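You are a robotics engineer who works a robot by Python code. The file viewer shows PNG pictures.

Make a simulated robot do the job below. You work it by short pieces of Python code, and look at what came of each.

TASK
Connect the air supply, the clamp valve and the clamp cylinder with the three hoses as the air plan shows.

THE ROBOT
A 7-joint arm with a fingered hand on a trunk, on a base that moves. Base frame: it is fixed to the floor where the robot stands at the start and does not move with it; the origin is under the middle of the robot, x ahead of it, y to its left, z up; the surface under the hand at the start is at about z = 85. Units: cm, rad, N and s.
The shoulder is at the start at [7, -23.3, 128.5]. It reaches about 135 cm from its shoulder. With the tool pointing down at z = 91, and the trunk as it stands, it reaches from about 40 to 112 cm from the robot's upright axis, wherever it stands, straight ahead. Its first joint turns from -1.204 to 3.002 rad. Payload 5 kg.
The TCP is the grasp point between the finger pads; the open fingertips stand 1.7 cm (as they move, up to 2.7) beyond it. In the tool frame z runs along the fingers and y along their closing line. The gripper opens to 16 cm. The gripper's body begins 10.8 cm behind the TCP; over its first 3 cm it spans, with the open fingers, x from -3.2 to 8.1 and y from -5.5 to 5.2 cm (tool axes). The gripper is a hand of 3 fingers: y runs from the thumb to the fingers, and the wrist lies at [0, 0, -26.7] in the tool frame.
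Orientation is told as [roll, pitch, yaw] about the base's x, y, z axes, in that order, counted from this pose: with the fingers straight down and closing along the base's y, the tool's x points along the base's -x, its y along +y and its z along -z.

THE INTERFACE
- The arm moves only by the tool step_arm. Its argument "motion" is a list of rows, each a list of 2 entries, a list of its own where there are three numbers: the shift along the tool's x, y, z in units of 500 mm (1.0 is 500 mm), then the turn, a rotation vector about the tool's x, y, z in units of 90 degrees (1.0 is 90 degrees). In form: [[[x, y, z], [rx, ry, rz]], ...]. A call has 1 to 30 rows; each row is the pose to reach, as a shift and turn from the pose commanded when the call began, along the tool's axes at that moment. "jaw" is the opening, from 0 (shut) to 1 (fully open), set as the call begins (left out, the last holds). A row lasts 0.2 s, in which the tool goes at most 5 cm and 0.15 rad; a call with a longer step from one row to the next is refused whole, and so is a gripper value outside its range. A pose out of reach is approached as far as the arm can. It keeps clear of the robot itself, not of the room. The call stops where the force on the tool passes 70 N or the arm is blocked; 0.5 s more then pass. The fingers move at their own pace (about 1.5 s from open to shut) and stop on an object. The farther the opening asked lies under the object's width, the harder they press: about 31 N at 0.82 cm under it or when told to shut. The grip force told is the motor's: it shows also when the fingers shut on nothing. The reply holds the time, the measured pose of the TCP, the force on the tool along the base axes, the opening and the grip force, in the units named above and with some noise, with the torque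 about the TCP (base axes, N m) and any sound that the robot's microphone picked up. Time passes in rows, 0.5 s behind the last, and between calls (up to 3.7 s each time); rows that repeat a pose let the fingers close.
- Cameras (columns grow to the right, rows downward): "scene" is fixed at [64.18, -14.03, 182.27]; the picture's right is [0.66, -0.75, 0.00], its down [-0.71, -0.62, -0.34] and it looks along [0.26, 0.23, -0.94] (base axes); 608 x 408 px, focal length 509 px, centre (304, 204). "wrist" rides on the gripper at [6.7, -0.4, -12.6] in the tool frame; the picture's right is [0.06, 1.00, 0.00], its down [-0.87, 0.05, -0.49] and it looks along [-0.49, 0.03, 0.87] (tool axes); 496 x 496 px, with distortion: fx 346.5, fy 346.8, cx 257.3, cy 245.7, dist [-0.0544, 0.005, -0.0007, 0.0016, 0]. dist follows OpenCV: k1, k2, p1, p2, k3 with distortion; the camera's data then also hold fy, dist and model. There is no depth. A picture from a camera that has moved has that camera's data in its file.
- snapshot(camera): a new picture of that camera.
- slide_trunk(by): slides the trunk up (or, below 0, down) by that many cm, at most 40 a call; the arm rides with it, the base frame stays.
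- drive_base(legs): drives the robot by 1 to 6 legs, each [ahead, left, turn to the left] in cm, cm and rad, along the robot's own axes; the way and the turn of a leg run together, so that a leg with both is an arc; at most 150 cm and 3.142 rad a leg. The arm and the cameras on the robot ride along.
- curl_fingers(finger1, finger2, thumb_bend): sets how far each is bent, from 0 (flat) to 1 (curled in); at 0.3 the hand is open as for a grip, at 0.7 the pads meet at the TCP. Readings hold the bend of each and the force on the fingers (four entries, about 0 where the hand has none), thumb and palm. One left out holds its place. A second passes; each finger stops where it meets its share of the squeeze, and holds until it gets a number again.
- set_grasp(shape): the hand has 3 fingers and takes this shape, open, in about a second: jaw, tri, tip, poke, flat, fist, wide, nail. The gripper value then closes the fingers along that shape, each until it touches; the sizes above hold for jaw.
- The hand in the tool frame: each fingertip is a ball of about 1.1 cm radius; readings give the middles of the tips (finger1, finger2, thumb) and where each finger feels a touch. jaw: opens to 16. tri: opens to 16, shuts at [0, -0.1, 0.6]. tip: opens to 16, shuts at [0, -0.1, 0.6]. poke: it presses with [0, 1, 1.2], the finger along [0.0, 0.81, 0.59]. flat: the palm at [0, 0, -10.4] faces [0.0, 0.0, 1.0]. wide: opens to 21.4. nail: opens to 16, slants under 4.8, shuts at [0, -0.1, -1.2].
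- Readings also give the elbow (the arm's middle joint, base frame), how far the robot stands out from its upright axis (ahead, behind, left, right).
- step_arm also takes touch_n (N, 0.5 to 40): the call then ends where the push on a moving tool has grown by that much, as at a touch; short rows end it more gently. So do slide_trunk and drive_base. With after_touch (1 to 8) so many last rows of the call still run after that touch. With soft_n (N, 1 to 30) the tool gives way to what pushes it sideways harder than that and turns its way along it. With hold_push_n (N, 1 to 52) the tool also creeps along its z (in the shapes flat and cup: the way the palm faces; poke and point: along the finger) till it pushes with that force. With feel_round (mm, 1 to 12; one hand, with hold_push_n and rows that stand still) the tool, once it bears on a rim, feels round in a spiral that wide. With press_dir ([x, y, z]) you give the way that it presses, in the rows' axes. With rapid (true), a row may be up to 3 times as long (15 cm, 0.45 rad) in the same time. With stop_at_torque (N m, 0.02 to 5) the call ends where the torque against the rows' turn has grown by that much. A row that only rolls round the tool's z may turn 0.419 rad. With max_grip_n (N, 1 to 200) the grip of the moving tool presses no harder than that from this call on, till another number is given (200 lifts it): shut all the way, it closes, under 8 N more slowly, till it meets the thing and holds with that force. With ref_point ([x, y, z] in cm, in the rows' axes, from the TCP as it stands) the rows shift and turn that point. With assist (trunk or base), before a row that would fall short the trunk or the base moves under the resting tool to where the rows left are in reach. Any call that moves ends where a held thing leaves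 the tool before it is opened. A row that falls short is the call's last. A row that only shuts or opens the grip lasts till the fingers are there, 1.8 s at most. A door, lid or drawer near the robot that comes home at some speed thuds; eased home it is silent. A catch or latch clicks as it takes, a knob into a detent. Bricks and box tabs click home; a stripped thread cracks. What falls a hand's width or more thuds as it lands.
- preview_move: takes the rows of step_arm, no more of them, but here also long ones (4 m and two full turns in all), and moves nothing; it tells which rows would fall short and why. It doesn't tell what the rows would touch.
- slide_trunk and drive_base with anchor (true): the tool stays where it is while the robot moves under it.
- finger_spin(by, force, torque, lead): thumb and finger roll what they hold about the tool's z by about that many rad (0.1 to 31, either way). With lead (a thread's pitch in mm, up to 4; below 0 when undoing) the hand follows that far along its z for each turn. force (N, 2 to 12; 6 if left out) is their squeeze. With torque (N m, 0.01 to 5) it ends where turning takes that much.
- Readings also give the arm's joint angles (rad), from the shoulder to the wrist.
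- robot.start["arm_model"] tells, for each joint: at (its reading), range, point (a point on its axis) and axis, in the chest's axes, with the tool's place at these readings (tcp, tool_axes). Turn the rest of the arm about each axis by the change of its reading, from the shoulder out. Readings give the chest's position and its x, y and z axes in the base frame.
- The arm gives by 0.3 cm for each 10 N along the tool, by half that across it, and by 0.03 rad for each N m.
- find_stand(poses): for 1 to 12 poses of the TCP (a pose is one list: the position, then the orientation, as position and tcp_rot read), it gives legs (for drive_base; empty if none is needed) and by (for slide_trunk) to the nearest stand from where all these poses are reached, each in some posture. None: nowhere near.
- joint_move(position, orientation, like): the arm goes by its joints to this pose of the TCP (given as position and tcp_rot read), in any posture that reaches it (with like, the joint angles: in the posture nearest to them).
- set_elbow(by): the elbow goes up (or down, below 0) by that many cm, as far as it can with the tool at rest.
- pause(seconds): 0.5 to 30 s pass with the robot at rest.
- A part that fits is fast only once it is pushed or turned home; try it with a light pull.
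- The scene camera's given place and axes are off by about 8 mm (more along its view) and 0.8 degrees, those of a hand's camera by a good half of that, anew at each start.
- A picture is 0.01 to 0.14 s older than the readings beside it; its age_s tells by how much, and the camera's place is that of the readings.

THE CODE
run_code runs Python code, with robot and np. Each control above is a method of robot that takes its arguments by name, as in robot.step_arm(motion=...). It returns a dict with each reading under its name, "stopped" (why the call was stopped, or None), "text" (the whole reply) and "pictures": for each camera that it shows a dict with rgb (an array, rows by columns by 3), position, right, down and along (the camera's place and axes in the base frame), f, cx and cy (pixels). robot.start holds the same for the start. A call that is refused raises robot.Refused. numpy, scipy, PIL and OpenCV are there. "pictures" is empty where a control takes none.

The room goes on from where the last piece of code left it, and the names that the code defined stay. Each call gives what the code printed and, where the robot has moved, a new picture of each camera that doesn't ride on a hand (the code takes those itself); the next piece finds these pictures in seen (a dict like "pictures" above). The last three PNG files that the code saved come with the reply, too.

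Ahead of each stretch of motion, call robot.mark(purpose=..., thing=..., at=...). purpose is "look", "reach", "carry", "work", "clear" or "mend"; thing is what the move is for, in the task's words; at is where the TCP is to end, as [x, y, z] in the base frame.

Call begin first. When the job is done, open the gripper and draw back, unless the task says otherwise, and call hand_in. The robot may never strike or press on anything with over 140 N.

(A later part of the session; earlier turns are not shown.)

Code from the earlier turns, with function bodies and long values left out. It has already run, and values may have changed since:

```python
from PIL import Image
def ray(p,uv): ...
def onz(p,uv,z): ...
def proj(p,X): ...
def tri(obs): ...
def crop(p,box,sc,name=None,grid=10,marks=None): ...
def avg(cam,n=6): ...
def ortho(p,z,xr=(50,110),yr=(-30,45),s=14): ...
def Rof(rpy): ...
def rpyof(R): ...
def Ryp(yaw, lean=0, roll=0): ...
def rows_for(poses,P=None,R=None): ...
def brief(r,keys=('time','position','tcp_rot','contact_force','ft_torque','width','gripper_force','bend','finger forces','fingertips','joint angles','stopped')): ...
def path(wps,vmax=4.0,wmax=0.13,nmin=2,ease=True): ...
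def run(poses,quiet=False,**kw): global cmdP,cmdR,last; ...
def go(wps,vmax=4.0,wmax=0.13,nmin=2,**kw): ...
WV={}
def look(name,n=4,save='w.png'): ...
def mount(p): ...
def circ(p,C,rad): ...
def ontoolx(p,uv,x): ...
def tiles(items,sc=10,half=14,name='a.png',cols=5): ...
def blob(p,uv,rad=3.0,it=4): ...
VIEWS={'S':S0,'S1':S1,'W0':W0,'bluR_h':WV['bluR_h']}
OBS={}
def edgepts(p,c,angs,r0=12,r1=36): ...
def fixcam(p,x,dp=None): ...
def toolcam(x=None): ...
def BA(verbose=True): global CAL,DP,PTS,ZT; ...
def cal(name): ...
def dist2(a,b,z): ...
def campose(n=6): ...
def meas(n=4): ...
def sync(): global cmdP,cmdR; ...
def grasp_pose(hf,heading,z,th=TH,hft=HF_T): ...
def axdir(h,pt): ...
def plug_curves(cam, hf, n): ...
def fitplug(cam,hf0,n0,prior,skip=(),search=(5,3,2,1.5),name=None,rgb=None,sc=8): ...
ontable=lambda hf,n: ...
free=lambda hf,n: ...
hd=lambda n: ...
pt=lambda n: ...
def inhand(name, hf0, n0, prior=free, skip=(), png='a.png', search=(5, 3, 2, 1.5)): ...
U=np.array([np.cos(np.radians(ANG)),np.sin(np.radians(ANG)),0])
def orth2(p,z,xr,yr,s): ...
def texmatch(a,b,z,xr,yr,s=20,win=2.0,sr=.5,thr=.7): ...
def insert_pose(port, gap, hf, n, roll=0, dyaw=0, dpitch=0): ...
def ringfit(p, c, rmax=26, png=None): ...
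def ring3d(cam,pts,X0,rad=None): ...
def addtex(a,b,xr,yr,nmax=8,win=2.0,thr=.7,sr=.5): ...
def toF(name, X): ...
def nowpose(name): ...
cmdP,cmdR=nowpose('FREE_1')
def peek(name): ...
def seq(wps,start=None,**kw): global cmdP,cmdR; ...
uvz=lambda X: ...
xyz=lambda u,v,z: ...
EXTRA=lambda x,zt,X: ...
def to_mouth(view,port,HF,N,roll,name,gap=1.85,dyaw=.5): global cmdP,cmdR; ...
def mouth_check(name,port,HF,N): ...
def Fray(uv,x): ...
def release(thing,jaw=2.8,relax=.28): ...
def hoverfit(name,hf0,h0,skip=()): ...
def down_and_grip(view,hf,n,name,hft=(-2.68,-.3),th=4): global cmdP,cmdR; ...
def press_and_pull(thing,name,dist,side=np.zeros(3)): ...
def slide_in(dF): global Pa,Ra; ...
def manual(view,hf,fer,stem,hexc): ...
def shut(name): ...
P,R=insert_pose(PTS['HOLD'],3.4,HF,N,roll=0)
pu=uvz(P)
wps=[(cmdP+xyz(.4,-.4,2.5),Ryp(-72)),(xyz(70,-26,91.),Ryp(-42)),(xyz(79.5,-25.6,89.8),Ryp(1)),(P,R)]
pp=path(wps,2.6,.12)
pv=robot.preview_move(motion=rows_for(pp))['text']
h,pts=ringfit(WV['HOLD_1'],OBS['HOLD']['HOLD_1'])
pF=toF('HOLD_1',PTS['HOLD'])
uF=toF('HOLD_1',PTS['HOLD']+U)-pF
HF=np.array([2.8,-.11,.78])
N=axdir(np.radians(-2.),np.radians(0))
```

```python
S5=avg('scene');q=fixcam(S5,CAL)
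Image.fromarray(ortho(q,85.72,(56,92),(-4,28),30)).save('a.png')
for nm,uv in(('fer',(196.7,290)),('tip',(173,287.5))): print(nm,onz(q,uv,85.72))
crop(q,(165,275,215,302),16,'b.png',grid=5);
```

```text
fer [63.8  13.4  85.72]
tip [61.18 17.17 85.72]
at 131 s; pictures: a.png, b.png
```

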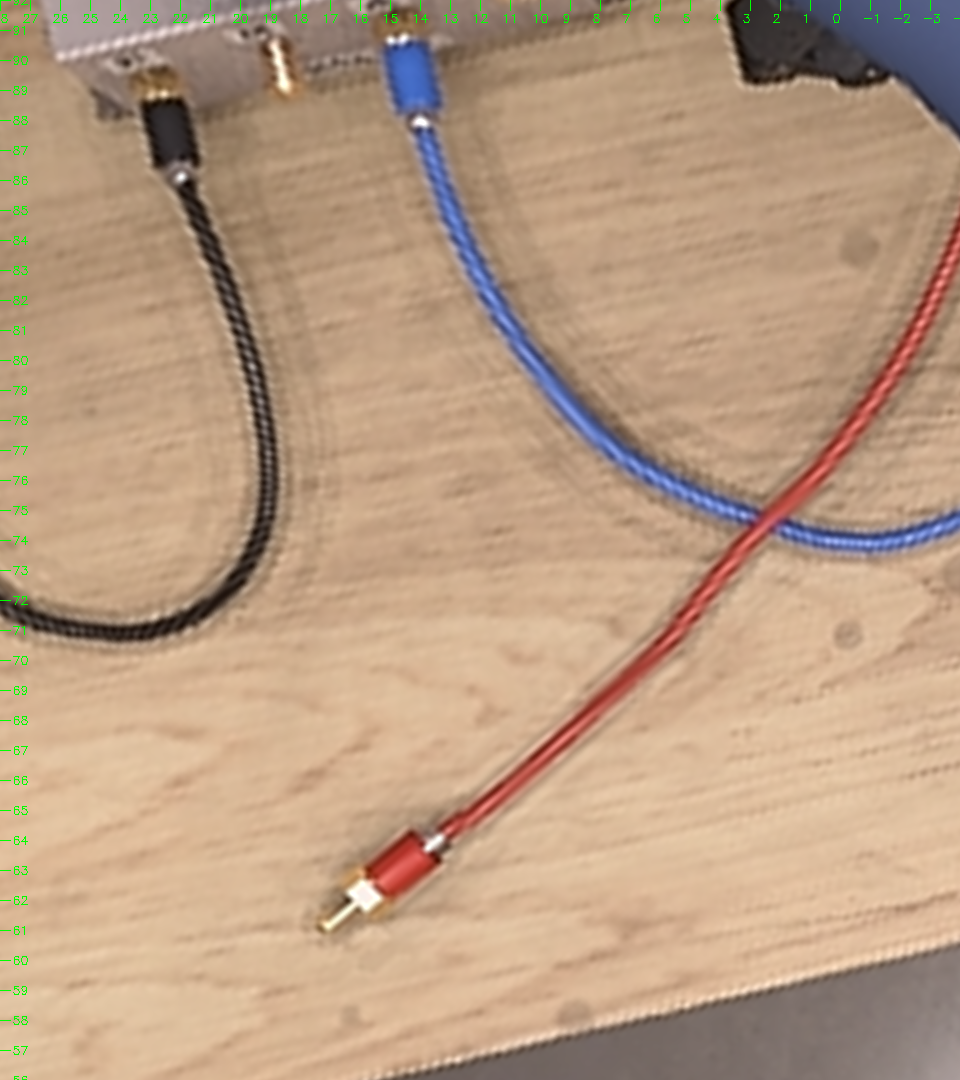

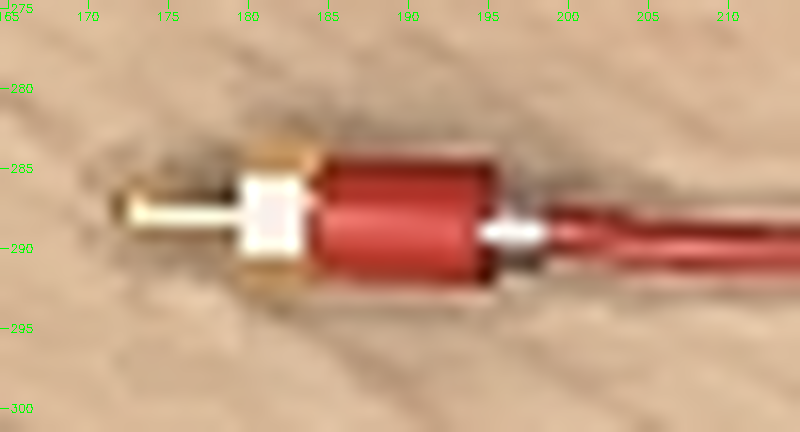

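```python
a=onz(q,(196.5,288.6),85.72);b=onz(q,(172.5,287.7),85.72);h0=hd(b-a);hf0=onz(q,(179.8,288),85.72);print(hf0,h0)
Pg,Rg=grasp_pose(hf0,h0,88.0,th=5,hft=(-2.68,-.3));print(Pg)
release('red hose plug in HOLD',jaw=2.9)
robot.mark(purpose='reach',thing='red hose, left plug',at=list(map(float,Pg)))
pp=path([(np.array([83.,-1,94.5]),Ryp(42)),(Pg+[2.5,-2,4],Ryp(h0-6)),(Pg,Rg)]);pv=robot.preview_move(motion=rows_for(pp))['text'];print(len(pp),pv)
if pv.startswith('every'):
    r=run(pp)
    hf,n=hoverfit('redL_h',hf0,h0)
```

```text
[61.96 16.12 85.72] 128.6
[63.59 13.97 88.  ]
[90.32, -4.46, 92.75] 2.83 [-0.6, 0.5, 0.8] None
16 every row is in reach
fingertips at the last pose, as now bent (base frame): [[62.7, 11.2, 89.0], [60.5, 13.3, 89.0], [65.4, 15.9, 89.2]]
time: 135.8 | position: [63.44, 14.01, 87.93] | tcp_rot: [-0.004, 0.002, 2.329] | contact_force: [0.3, -0.4, 0.0] | ft_torque: [-0.03, 0.01, 0.05] | width: 2.83 | gripper_force: 0.0 | bend: [0.68, 0.68, 0.53] | finger forces: [0.0, 0.0, 0.1, 0.1, 0.0, 0.0] | fingertips: [[1.47, 2.46, -1.14], [-1.48, 2.55, -1.18], [0.0, -2.71, -1.32]] | joint angles: [2.037, -0.019, -2.227, 1.885, -0.817, 0.251, -0.482] | stopped: None
   >> joints allow a turn about the tool's z of: [3.665, -2.618]
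[62.02 16.13 85.72] 125.1 -0.3 0.63 33 F [ 2.53 -0.59 -2.12]
at 136 s; pictures: scene, w.png, a.png
```

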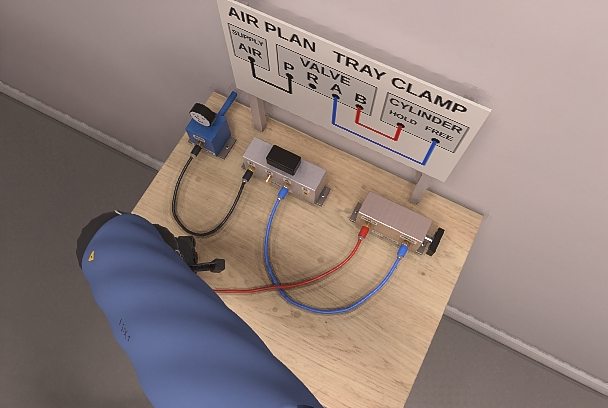

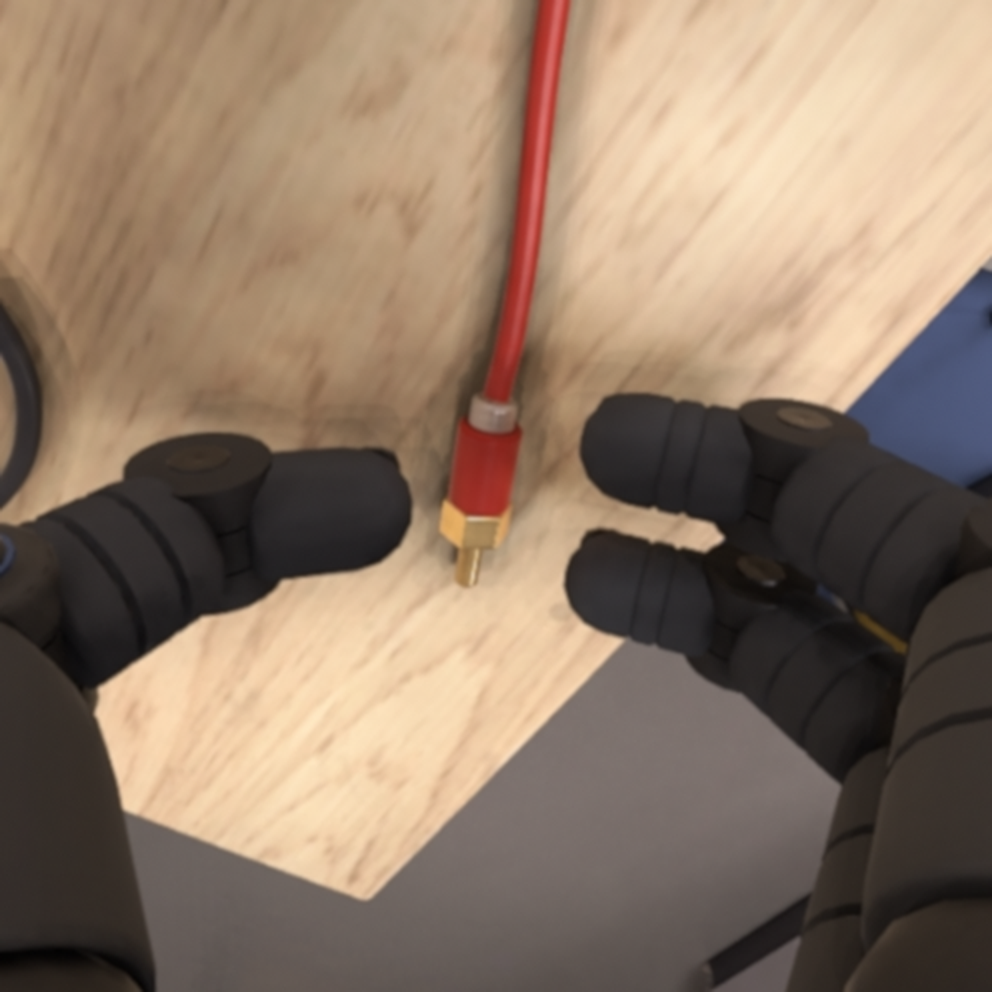

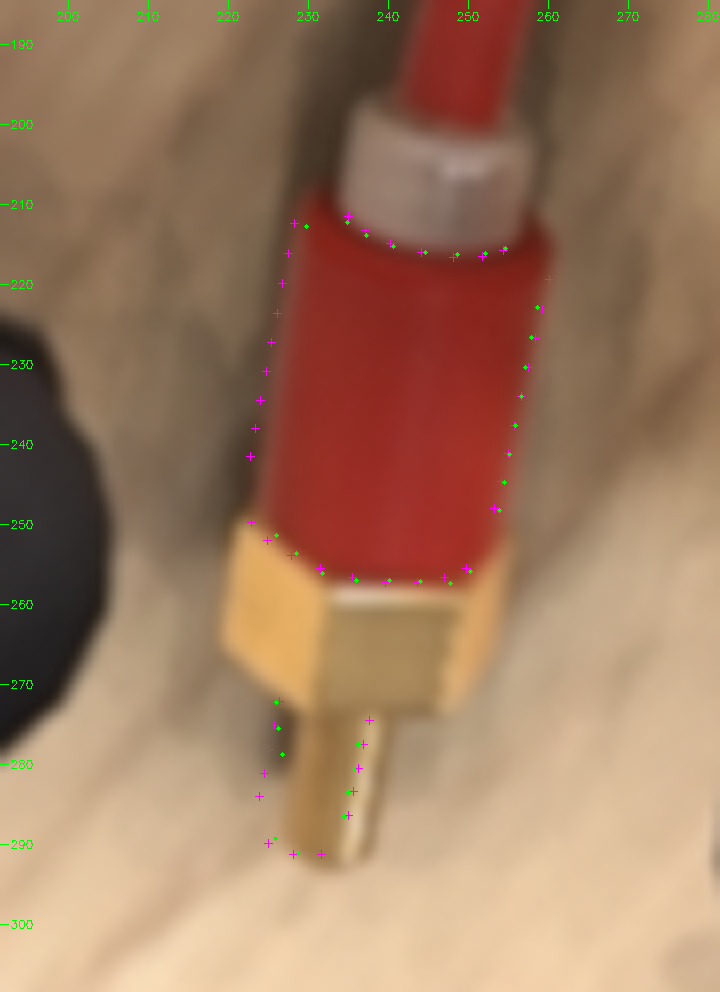

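```python
hf,n=manual('redL_h',hf,(246.1,208),(232.8,289),(237.8,259))
def down_and_grip(view,hf,n,name,hft=(-2.66,-.28),th=5):
    global cmdP,cmdR
    cmdP,cmdR=nowpose(view)
    P,R=grasp_pose(hf,hd(n),85.0,th=th,hft=hft)
    r=go([(P+[0,0,1.3],R),(P,R)],vmax=1.2,quiet=True);print(r['position'],r['contact_force'],r['finger forces'],r['stopped'])
    r=run([(cmdP,cmdR)]*4,hold_push_n=3,quiet=True);print(r['position'],r['contact_force'],r['finger forces'],[l for l in r['text'].split('\n') if l.startswith('touch')])
    look(name+'0')
    o=inhand(name+'0',[-hft[0],hft[1],.88],axdir(np.radians(-th),0),lambda hf,n:[(hf[2]-.88)/.003,n[2]/.005],search=(8,5,3,2,1.5));print('before',o[0],hd(o[1]),pt(o[1]),o[2:])
    if abs(o[0][0]+hft[0])>.13 or abs(o[0][1]-hft[1])>.4 or sum(r['finger forces'])<1: print('not closing');return o
    return shut(name)
robot.mark(purpose='reach',thing='red hose, left plug',at=[63.6,14.0,84.9])
o=down_and_grip('redL_h',hf,n,'redL_g')
```

```text
[61.9  16.04 85.73] 127.6 [ 2.54 -0.45 -2.12]
[63.63, 13.98, 85.03] [0.2, 0.7, 0.2] [0.0, 0.0, 0.1, 0.0, 0.0, 0.0] None
[63.66, 13.95, 84.84] [-0.7, 0.6, 3.8] [2.3, 0.5, 0.0, 0.0, 0.7, 0.0] ['touch: [[1.83, 1.97, -0.26], [-0.96, 1.92, -0.18], [0.02, -2.68, -0.11]]']
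before [ 2.62 -0.32  0.88] -5.6 -0.1 (0.45, 31)
time: 140.5 | position: [63.55, 14.02, 84.88] | tcp_rot: [-0.003, -0.006, 2.313] | contact_force: [-0.3, 0.5, 4.4] | ft_torque: [-0.02, -0.02, 0.01] | width: 0.45 | gripper_force: 29.8 | bend: [0.75, 0.73, 0.59] | finger forces: [7.7, 10.7, 0.0, 0.0, 21.3, 0.1] | fingertips: [[1.44, 0.96, -1.16], [-1.52, 1.43, -1.12], [0.02, -1.74, -1.38]] | joint angles: [1.988, -0.026, -2.244, 1.862, -0.808, 0.22, -0.483] | stopped: None
   >> mean force: [-0.45, -0.45, 3.08]
   >> touch: [[1.12, 0.43, -0.82], [-1.47, 0.63, -1.04], [0.05, -0.78, -1.04]]
   >> joints allow a turn about the tool's z of: [3.665, -2.618]
[ 2.61 -0.25  0.88] -1.3 0.1 (0.52, 32)
at 141 s; pictures: scene, w.png, a.png
```

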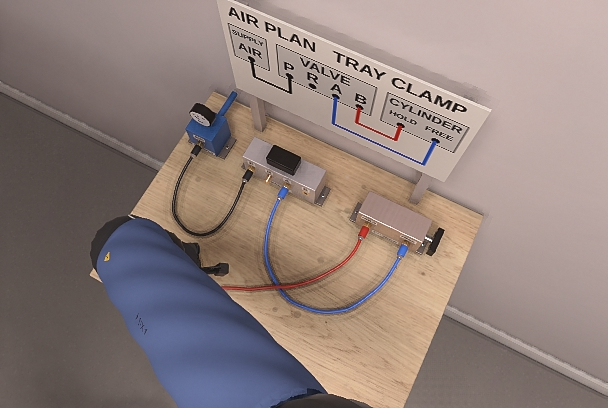

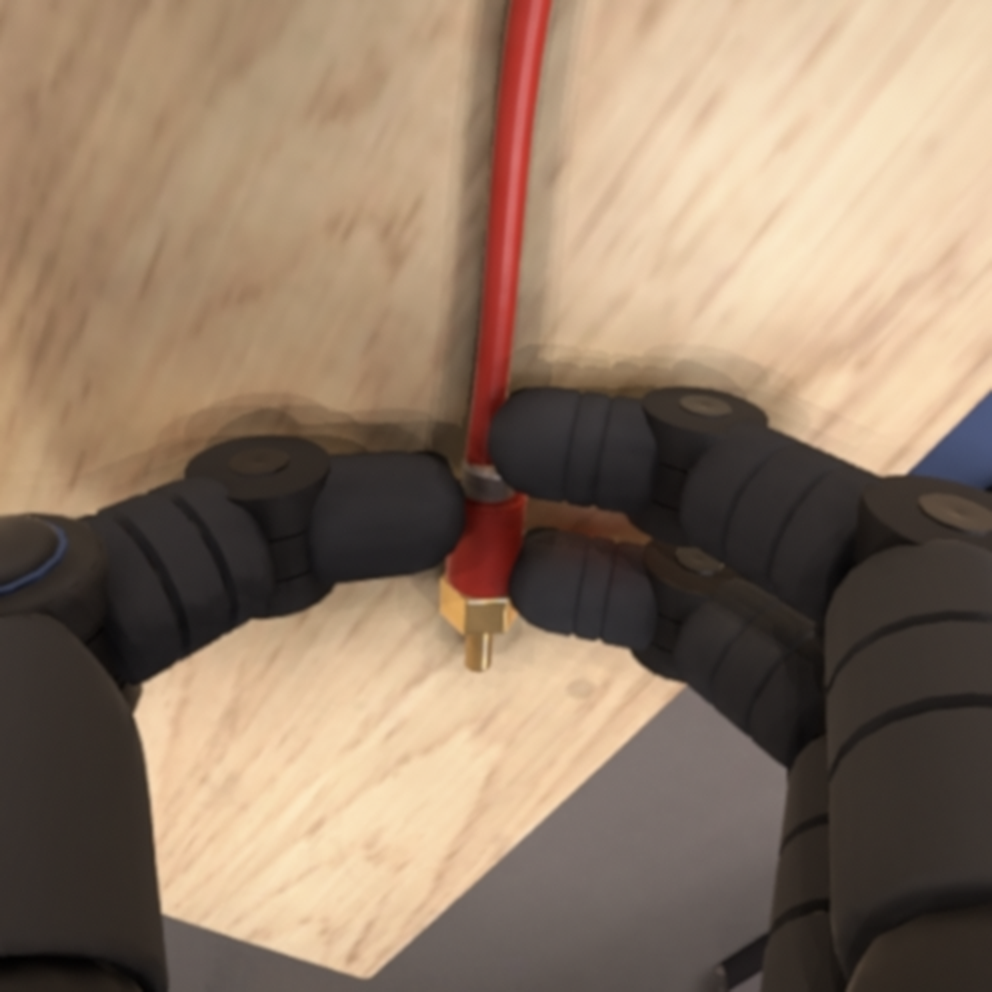

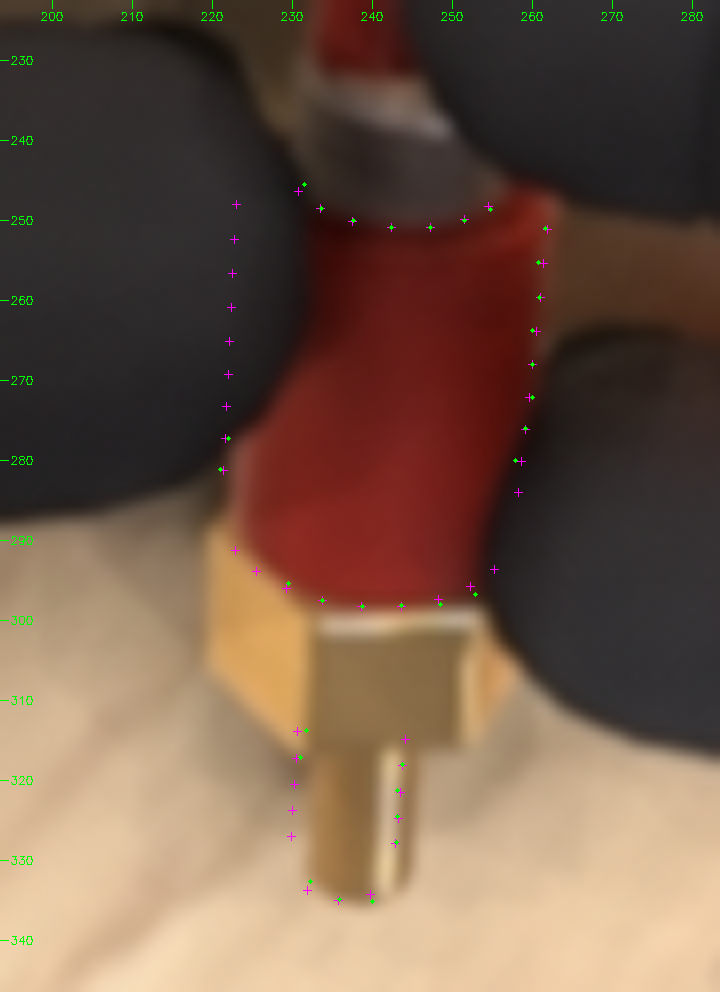

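```python
HF=np.array([2.63,-.2,.82]);N=axdir(0,0)
P,R=insert_pose(PTS['B'],3.4,HF,N,roll=32);pu=uvz(P);print(pu,uvz(cmdP))
wps=[(cmdP+xyz(.6,-.5,2.5),Ryp(128)),(xyz(70.5,-6,91.3),Ryp(88,0,8)),(xyz(79.5,-11.3,91.),Ryp(30,0,26)),(P,R)]
pp=path(wps,2.6,.12);pv=robot.preview_move(motion=rows_for(pp))['text'];print(len(pp),pv)
for a,b in pp: print(uvz(a),np.degrees(rpyof(b)).round(0))
if pv.startswith('every'):
    robot.mark(purpose='carry',thing='red hose plug to valve port B',at=list(map(float,P)))
    r=run(pp)
    p=look('B_1')
    o=inhand('B_1',HF,N,lambda hf,n:[(hf[0]-2.63)/.02],search=(5,3,2,1.5));print(o[0],hd(o[1]),pt(o[1]),o[2:])
    print(proj(cal(p),PTS['B']))
```

```text
[ 84.94 -11.2   88.89] [65.07 -1.2  84.88]
19 every row is in reach
fingertips at the last pose, as now bent (base frame): [[83.7, 8.8, 90.2], [86.5, 9.9, 90.5], [85.7, 6.9, 89.0]]
[65.36 -1.45 86.37] [ -0.  -0. 130.]
[66.04 -2.03 88.02] [  1.  -0. 124.]
[66.81 -2.74 89.11] [  2.  -1. 117.]
[67.63 -3.53 89.99] [  4.  -1. 110.]
[68.5  -4.34 90.67] [  5.  -1. 103.]
[69.4  -5.14 91.11] [ 6. -0. 96.]
[70.33 -5.88 91.3 ] [ 8. -0. 89.]
[71.26 -6.57 91.3 ] [10. -1. 82.]
[72.15 -7.27 91.29] [12. -2. 76.]
[73.04 -7.99 91.27] [14. -2. 69.]
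[73.96 -8.69 91.25] [16. -2. 62.]
[74.93 -9.36 91.22] [18. -2. 55.]
[76.   -9.99 91.17] [21. -2. 48.]
[ 77.19 -10.55  91.12] [23. -1. 41.]
[ 78.54 -11.04  91.05] [25. -1. 34.]
[ 80.11 -11.4   90.9 ] [27. -0. 28.]
[ 82.24 -11.41  90.11] [29. -0. 21.]
[ 84.07 -11.27  89.27] [31. -0. 16.]
[ 84.94 -11.2   88.89] [32.  0. 14.]
time: 145.0 | position: [85.3, 8.95, 88.72] | tcp_rot: [0.555, 0.005, 0.238] | contact_force: [0.5, 0.7, -0.7] | ft_torque: [0.01, 0.0, -0.01] | width: 0.16 | gripper_force: 21.6 | bend: [0.75, 0.73, 0.59] | finger forces: [6.6, 10.3, 0.0, 0.1, 22.7, 0.0] | fingertips: [[1.47, 0.81, -0.93], [-1.54, 1.22, -1.05], [-0.02, -1.56, -1.32]] | joint angles: [1.641, 0.372, -1.869, 1.414, -0.873, 0.466, 0.934] | stopped: None
   >> touch: [[0.83, 0.27, -0.87], [-1.51, 0.64, -0.77], [0.0, -0.76, -1.02]]
   >> joints allow a turn about the tool's z of: [2.269, -4.363]
[ 2.64 -0.23  0.74] -1.6 1.2 (0.53, 33)
[238.29 359.67]
at 145 s; pictures: scene, w.png, a.png
```

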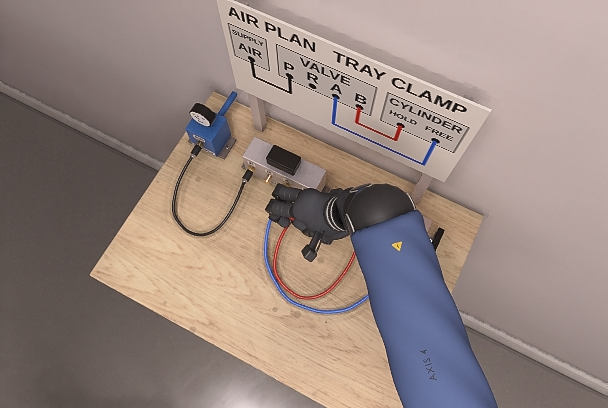

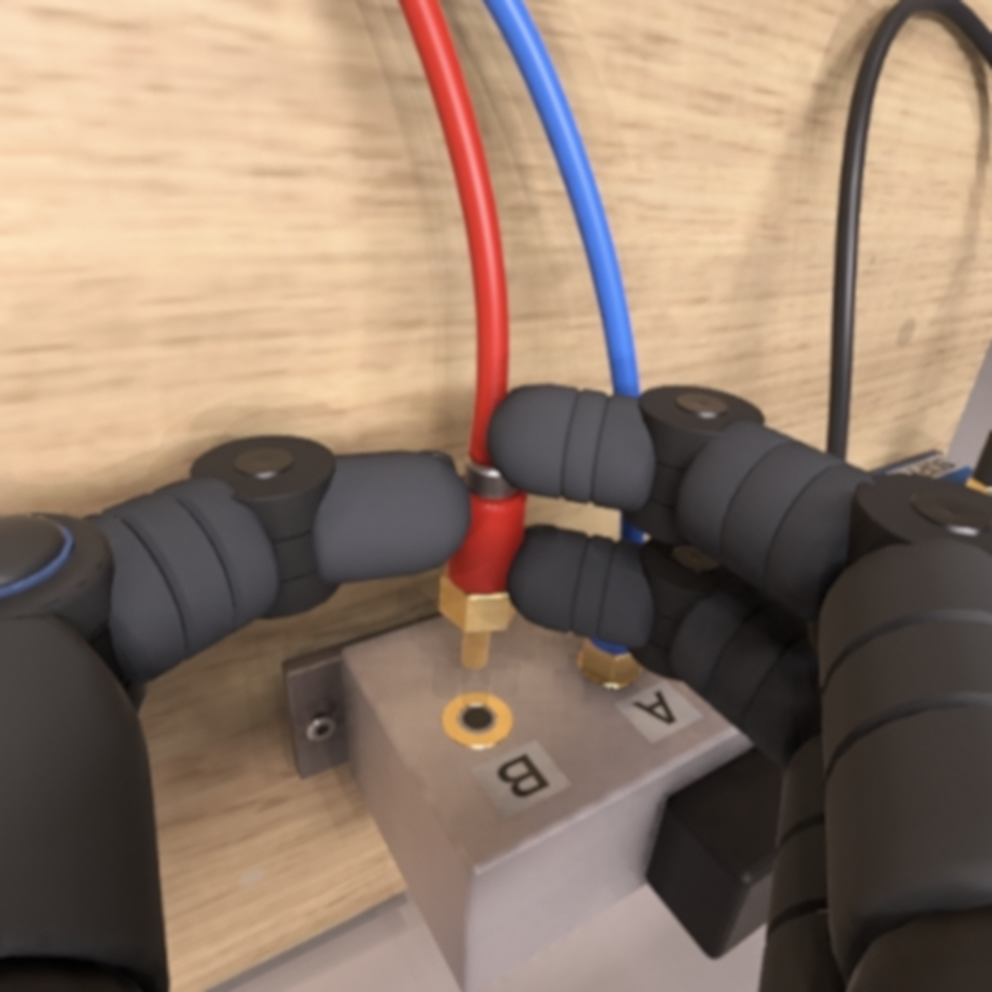

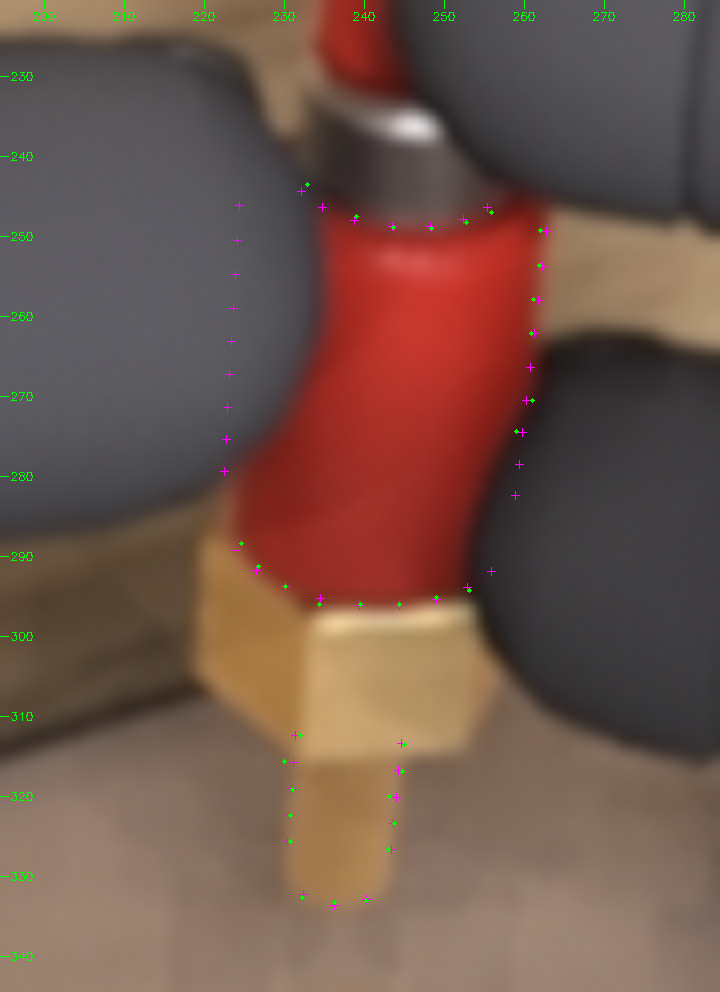

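```python
VIEWS['B_1']=WV['B_1'];OBS['B']['B_1']=blob(WV['B_1'],(238,358.5),7);print(OBS['B'])
BA(False);print(DP['B_1'])
h,pts=ringfit(WV['B_1'],OBS['B']['B_1']);print(ring3d(cal('B_1'),pts,PTS['B']))
pF=toF('B_1',PTS['B']);uF=toF('B_1',PTS['B']+U)-pF;print('port in F',pF,hd(uF),pt(uF))
HF=np.array([2.63,-.23,.75]);N=axdir(np.radians(-1.6),np.radians(0))
robot.mark(purpose='work',thing='red hose plug into valve port B',at=list(map(float,insert_pose(PTS['B'],0,HF,N,32)[0])))
o=to_mouth('B_1','B',HF,N,32,'B_2',dyaw=1.)
```

```text
{'S': (305.07, 192.95), 'W0': (197.79, 302.35), 'A_1': (153.67, 388.43), 'B_1': (238.27, 358.73)}
wrist [ 0.27 -0.05  0.18] [ 0.26  0.49 -0.01] scene [-0.18  0.04 -0.22] [-0.01 -0.08  0.39] table 84.96 +- 0.05 rad 1.063 cost 30.2
AIR [85.65 33.05 89.48] [0.09 0.06 0.07]
P [88.45 21.42 89.46] [0.08 0.05 0.07]
A [90.29 13.63 89.47] [0.07 0.05 0.07]
B [91.2   9.76 89.47] [0.07 0.05 0.07]
HOLD [94.37 -3.38 89.47] [0.08 0.05 0.07]
FREE [ 96.21 -11.17  89.44] [0.06 0.04 0.07]
[ 0.01 -0.    0.01  0.   -0.   -0.  ]
(array([91.2 ,  9.75, 89.49]), np.float64(0.8299040318428603), np.float64(0.01593586945335068))
port in F [ 5.76 -0.13  0.98] -0.1 0.3
time: 146.2 | position: [86.55, 9.13, 89.0] | tcp_rot: [0.558, -0.012, 0.271] | contact_force: [0.1, 0.4, 1.3] | ft_torque: [-0.03, 0.0, -0.02] | width: 0.16 | gripper_force: 21.8 | bend: [0.75, 0.73, 0.59] | finger forces: [6.3, 9.9, 0.0, 0.0, 22.0, 0.0] | fingertips: [[1.52, 0.82, -1.08], [-1.54, 1.22, -1.05], [-0.02, -1.56, -1.32]] | joint angles: [1.656, 0.353, -1.895, 1.377, -0.857, 0.504, 0.895] | stopped: None
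   >> touch: [[0.98, 0.3, -0.94], [-1.53, 0.67, -0.81], [0.02, -0.77, -0.98]]
   >> joints allow a turn about the tool's z of: [2.443, -4.363]
plug [ 2.84 -0.22  0.54] -1.8 3.6 (0.4, 29) tip [ 4.34 -0.27  0.63]
port by pose [ 4.48 -0.38  0.75]
at 147 s; pictures: scene, a.png, b.png
```

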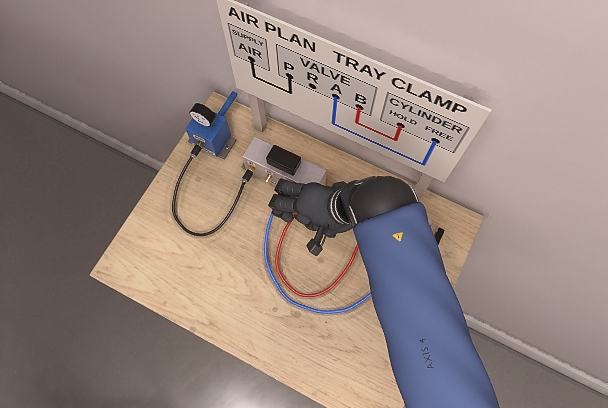

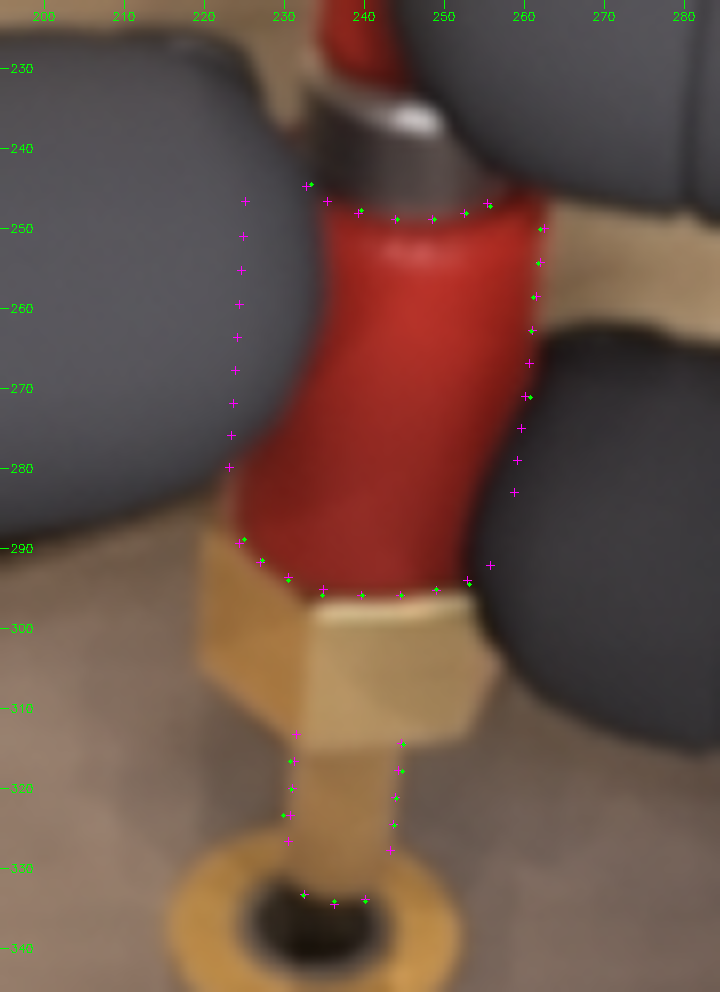

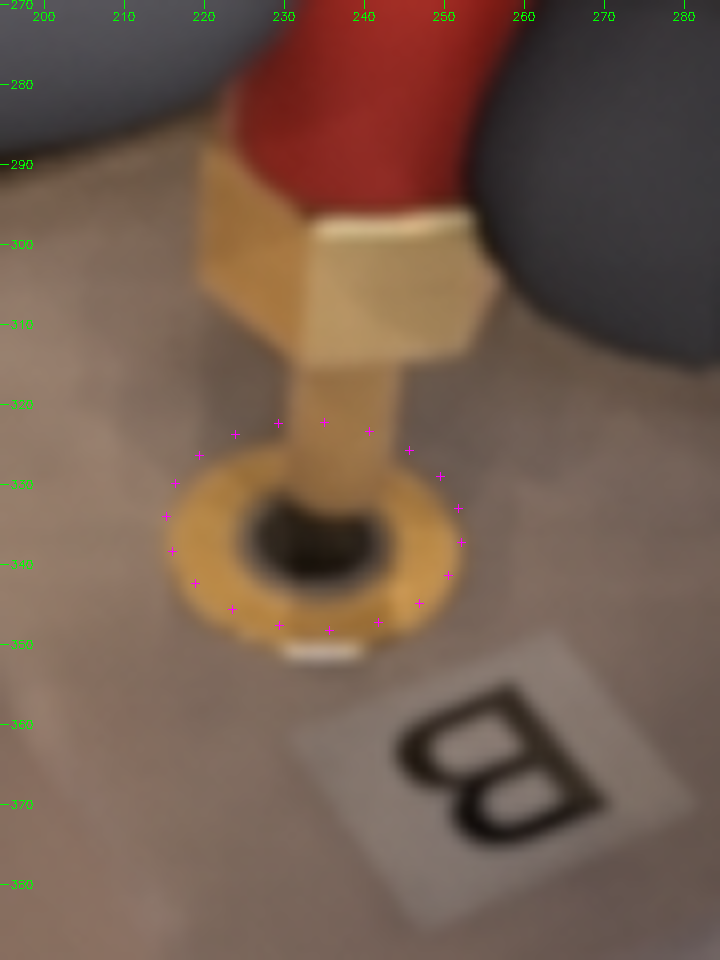

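```python
if slide_in([0,-.05,0.06]): press_and_pull('red hose plug in B','B',1.45)
else: peek('B_3')
```

```text
time: 152.0 | position: [87.52, 9.41, 89.02] | tcp_rot: [0.558, -0.012, 0.271] | contact_force: [-2.8, -1.7, 0.6] | ft_torque: [0.01, 0.0, -0.02] | width: 0.13 | gripper_force: 31.0 | bend: [0.75, 0.73, 0.59] | finger forces: [7.3, 12.5, 0.0, 0.1, 27.0, 0.0] | fingertips: [[1.49, 0.86, -0.97], [-1.54, 1.22, -1.05], [-0.05, -1.54, -1.3]] | joint angles: [1.656, 0.335, -1.897, 1.342, -0.862, 0.522, 0.881] | stopped: None
   >> touch: [[0.93, 0.42, -0.86], [-1.49, 0.63, -0.93], [0.04, -0.72, -0.99]]
   >> joints allow a turn about the tool's z of: [2.443, -4.363]
advance 0.831520499910227 force uvz [-3.12 -1.    0.6 ]
time: 154.0 | position: [88.43, 9.62, 88.91] | tcp_rot: [0.558, -0.012, 0.271] | contact_force: [-18.3, -7.1, 1.9] | ft_torque: [0.05, -0.18, -0.1] | width: 0.13 | gripper_force: 30.8 | bend: [0.75, 0.73, 0.59] | finger forces: [11.0, 13.3, 0.0, 0.0, 29.2, 0.0] | fingertips: [[1.49, 0.86, -0.97], [-1.54, 1.22, -1.05], [-0.05, -1.54, -1.3]] | joint angles: [1.653, 0.316, -1.902, 1.3, -0.867, 0.541, 0.866] | stopped: None
   >> touch: [[0.87, 0.3, -0.87], [-1.46, 0.63, -0.89], [-0.03, -0.8, -1.02]]
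   >> joints allow a turn about the tool's z of: [2.443, -4.363]
   >> heard: snap
advance 1.7654006538818632 force along -19.45183162665441
time: 155.3 | position: [88.36, 9.61, 89.07] | tcp_rot: [0.558, -0.013, 0.274] | contact_force: [8.2, 2.1, -0.9] | ft_torque: [-0.02, 0.04, 0.0] | width: 0.06 | gripper_force: 31.2 | bend: [0.75, 0.73, 0.6] | finger forces: [5.4, 12.4, 0.0, 0.0, 26.5, 0.0] | fingertips: [[1.49, 0.81, -1.15], [-1.54, 1.22, -1.05], [-0.05, -1.54, -1.3]] | joint angles: [1.655, 0.326, -1.895, 1.319, -0.869, 0.531, 0.869] | stopped: None
   >> mean force: [8.31, 1.91, -0.91]
   >> touch: [[0.76, 0.39, -0.82], [-1.5, 0.56, -0.86], [-0.05, -0.68, -0.87]]
   >> joints allow a turn about the tool's z of: [2.443, -4.363]
advance 1.6950003058154595 force along 8.463668611358349
at 155 s; pictures: scene, a.png, b.png
```

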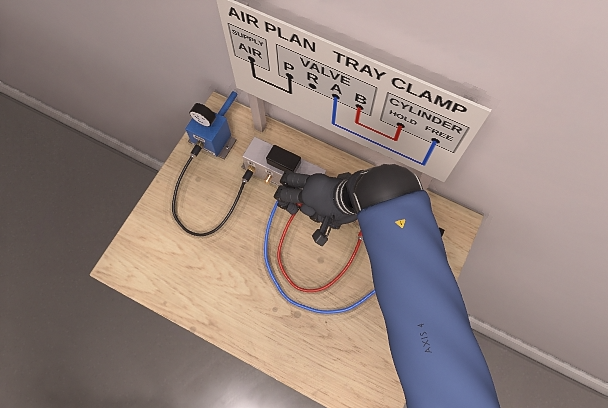

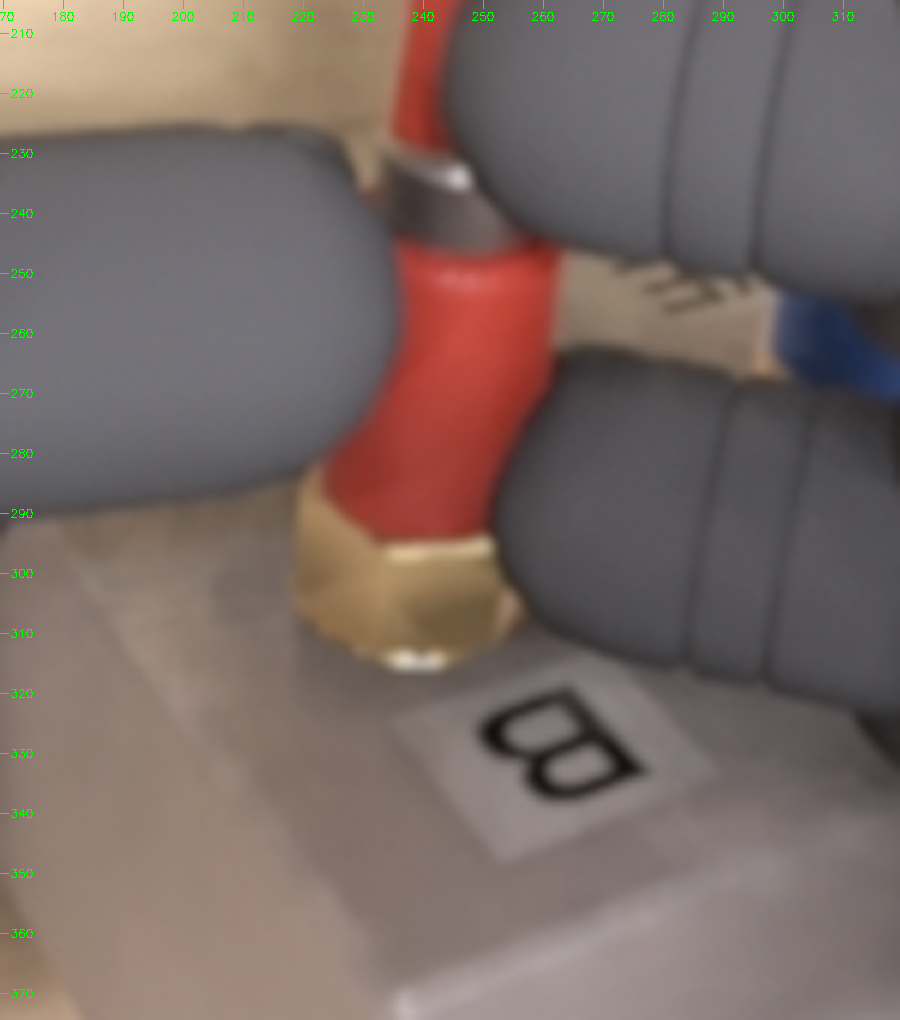

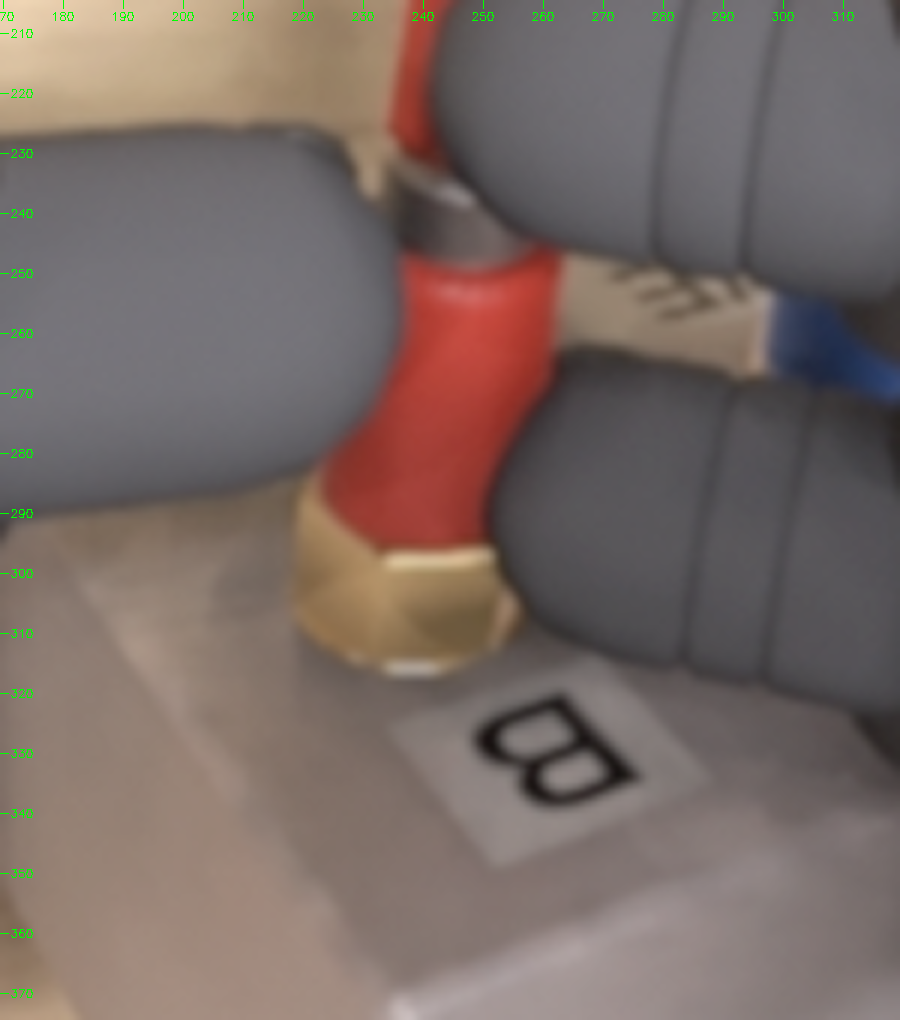

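```python
release('red hose plug in B',jaw=2.7)
Pe=np.array([69.,-17,111.])
robot.mark(purpose='clear',thing='the connected hoses',at=list(map(float,Pe)))
pp=path([(cmdP+xyz(-4,-3,6),Ryp(14,0,25)),(Pe,Ryp(13.5))]);pv=robot.preview_move(motion=rows_for(pp))['text'];print(len(pp),pv)
r=run(pp[:3],quiet=True)
r=run(pp[3:],jaw=1.0)
p=look('end')
S6=avg('scene');crop(S6,(150,90,460,330),4,'a.png',grid=0);
```

```text
[87.85, 7.39, 92.39] 2.73 [0.6, 0.3, 0.3] None
10 every row is in reach
fingertips at the last pose, as now bent (base frame): [[66.7, -15.0, 112.2], [69.6, -14.3, 112.2], [69.3, -19.5, 112.3]]
time: 160.5 | position: [68.77, -16.89, 110.94] | tcp_rot: [-0.001, -0.002, 0.232] | contact_force: [0.5, 0.1, -0.2] | ft_torque: [0.01, 0.0, -0.01] | width: 16.01 | gripper_force: 0.1 | bend: [0.3, 0.3, 0.28] | finger forces: [0.1, 0.0, 0.0, 0.0, 0.0, 0.1] | fingertips: [[1.5, 9.11, 0.7], [-1.48, 9.05, 0.66], [-0.11, -9.2, 0.49]] | joint angles: [2.26, 0.595, -2.103, 2.009, -1.232, 0.449, 1.105] | stopped: None
   >> joints allow a turn about the tool's z of: [1.92, -4.189]
at 161 s; pictures: scene, w.png, a.png
```

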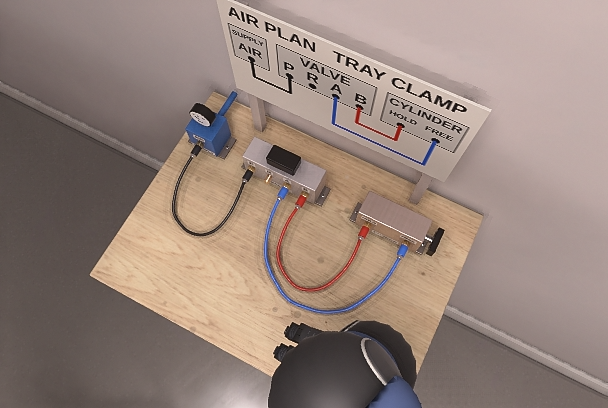

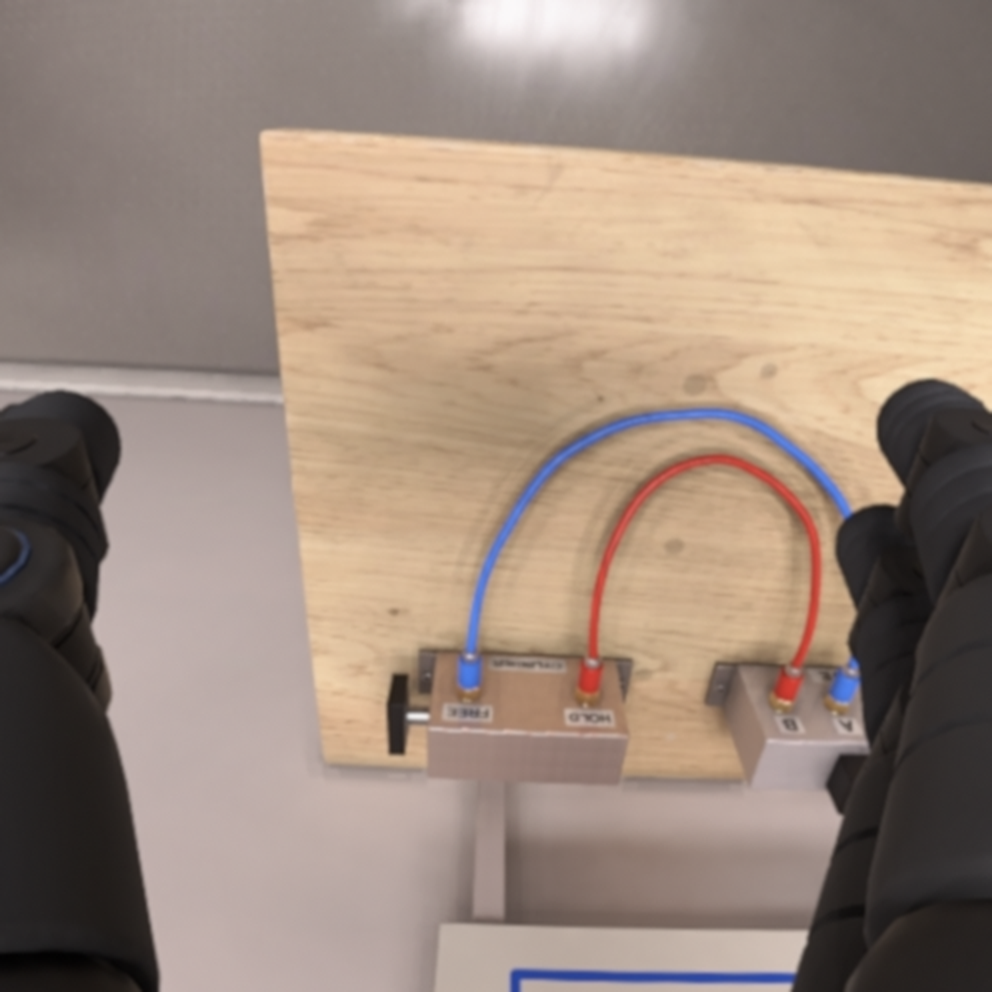

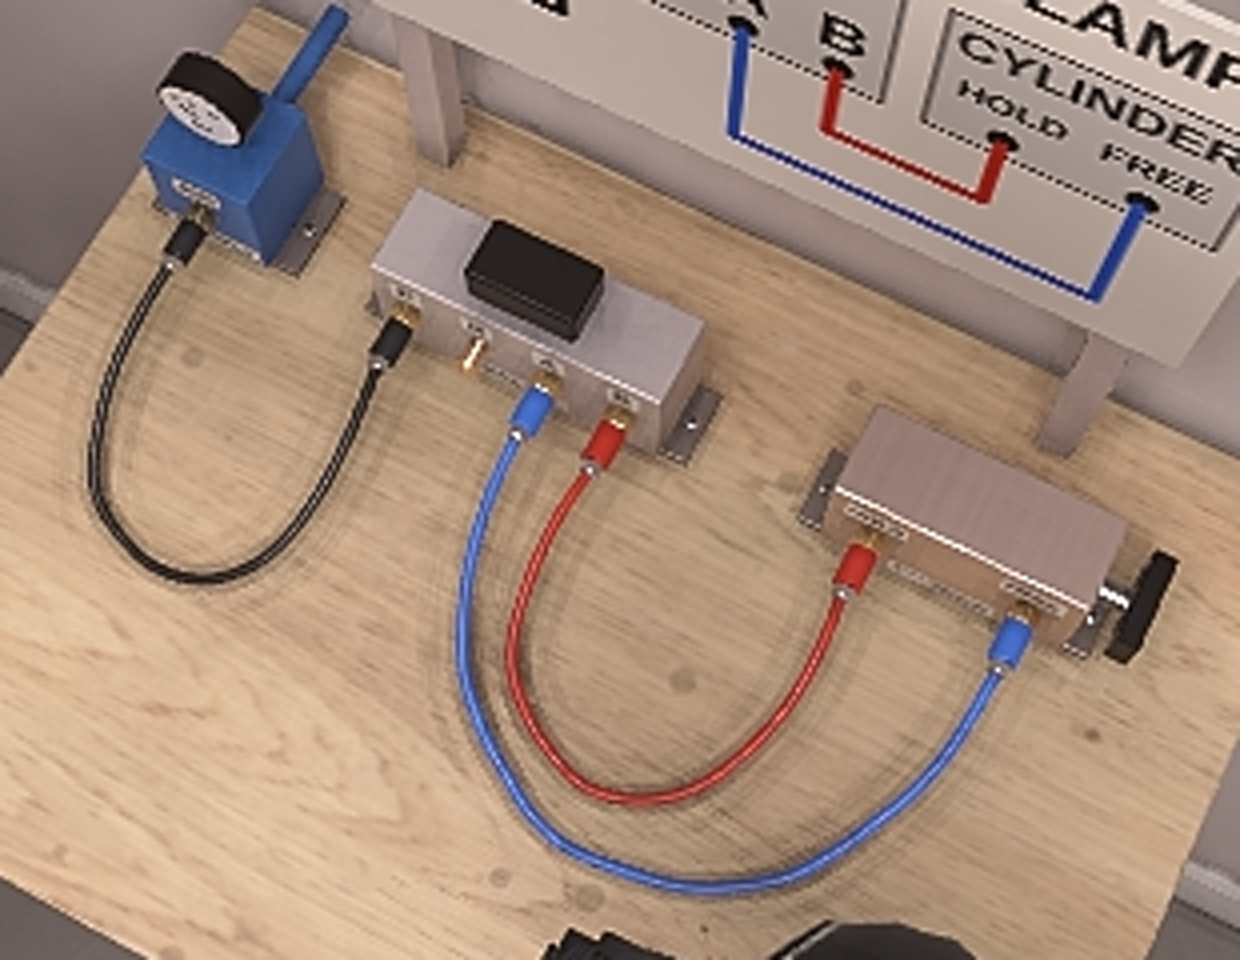

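Request:
hand_in()

```text
Handed in.
```

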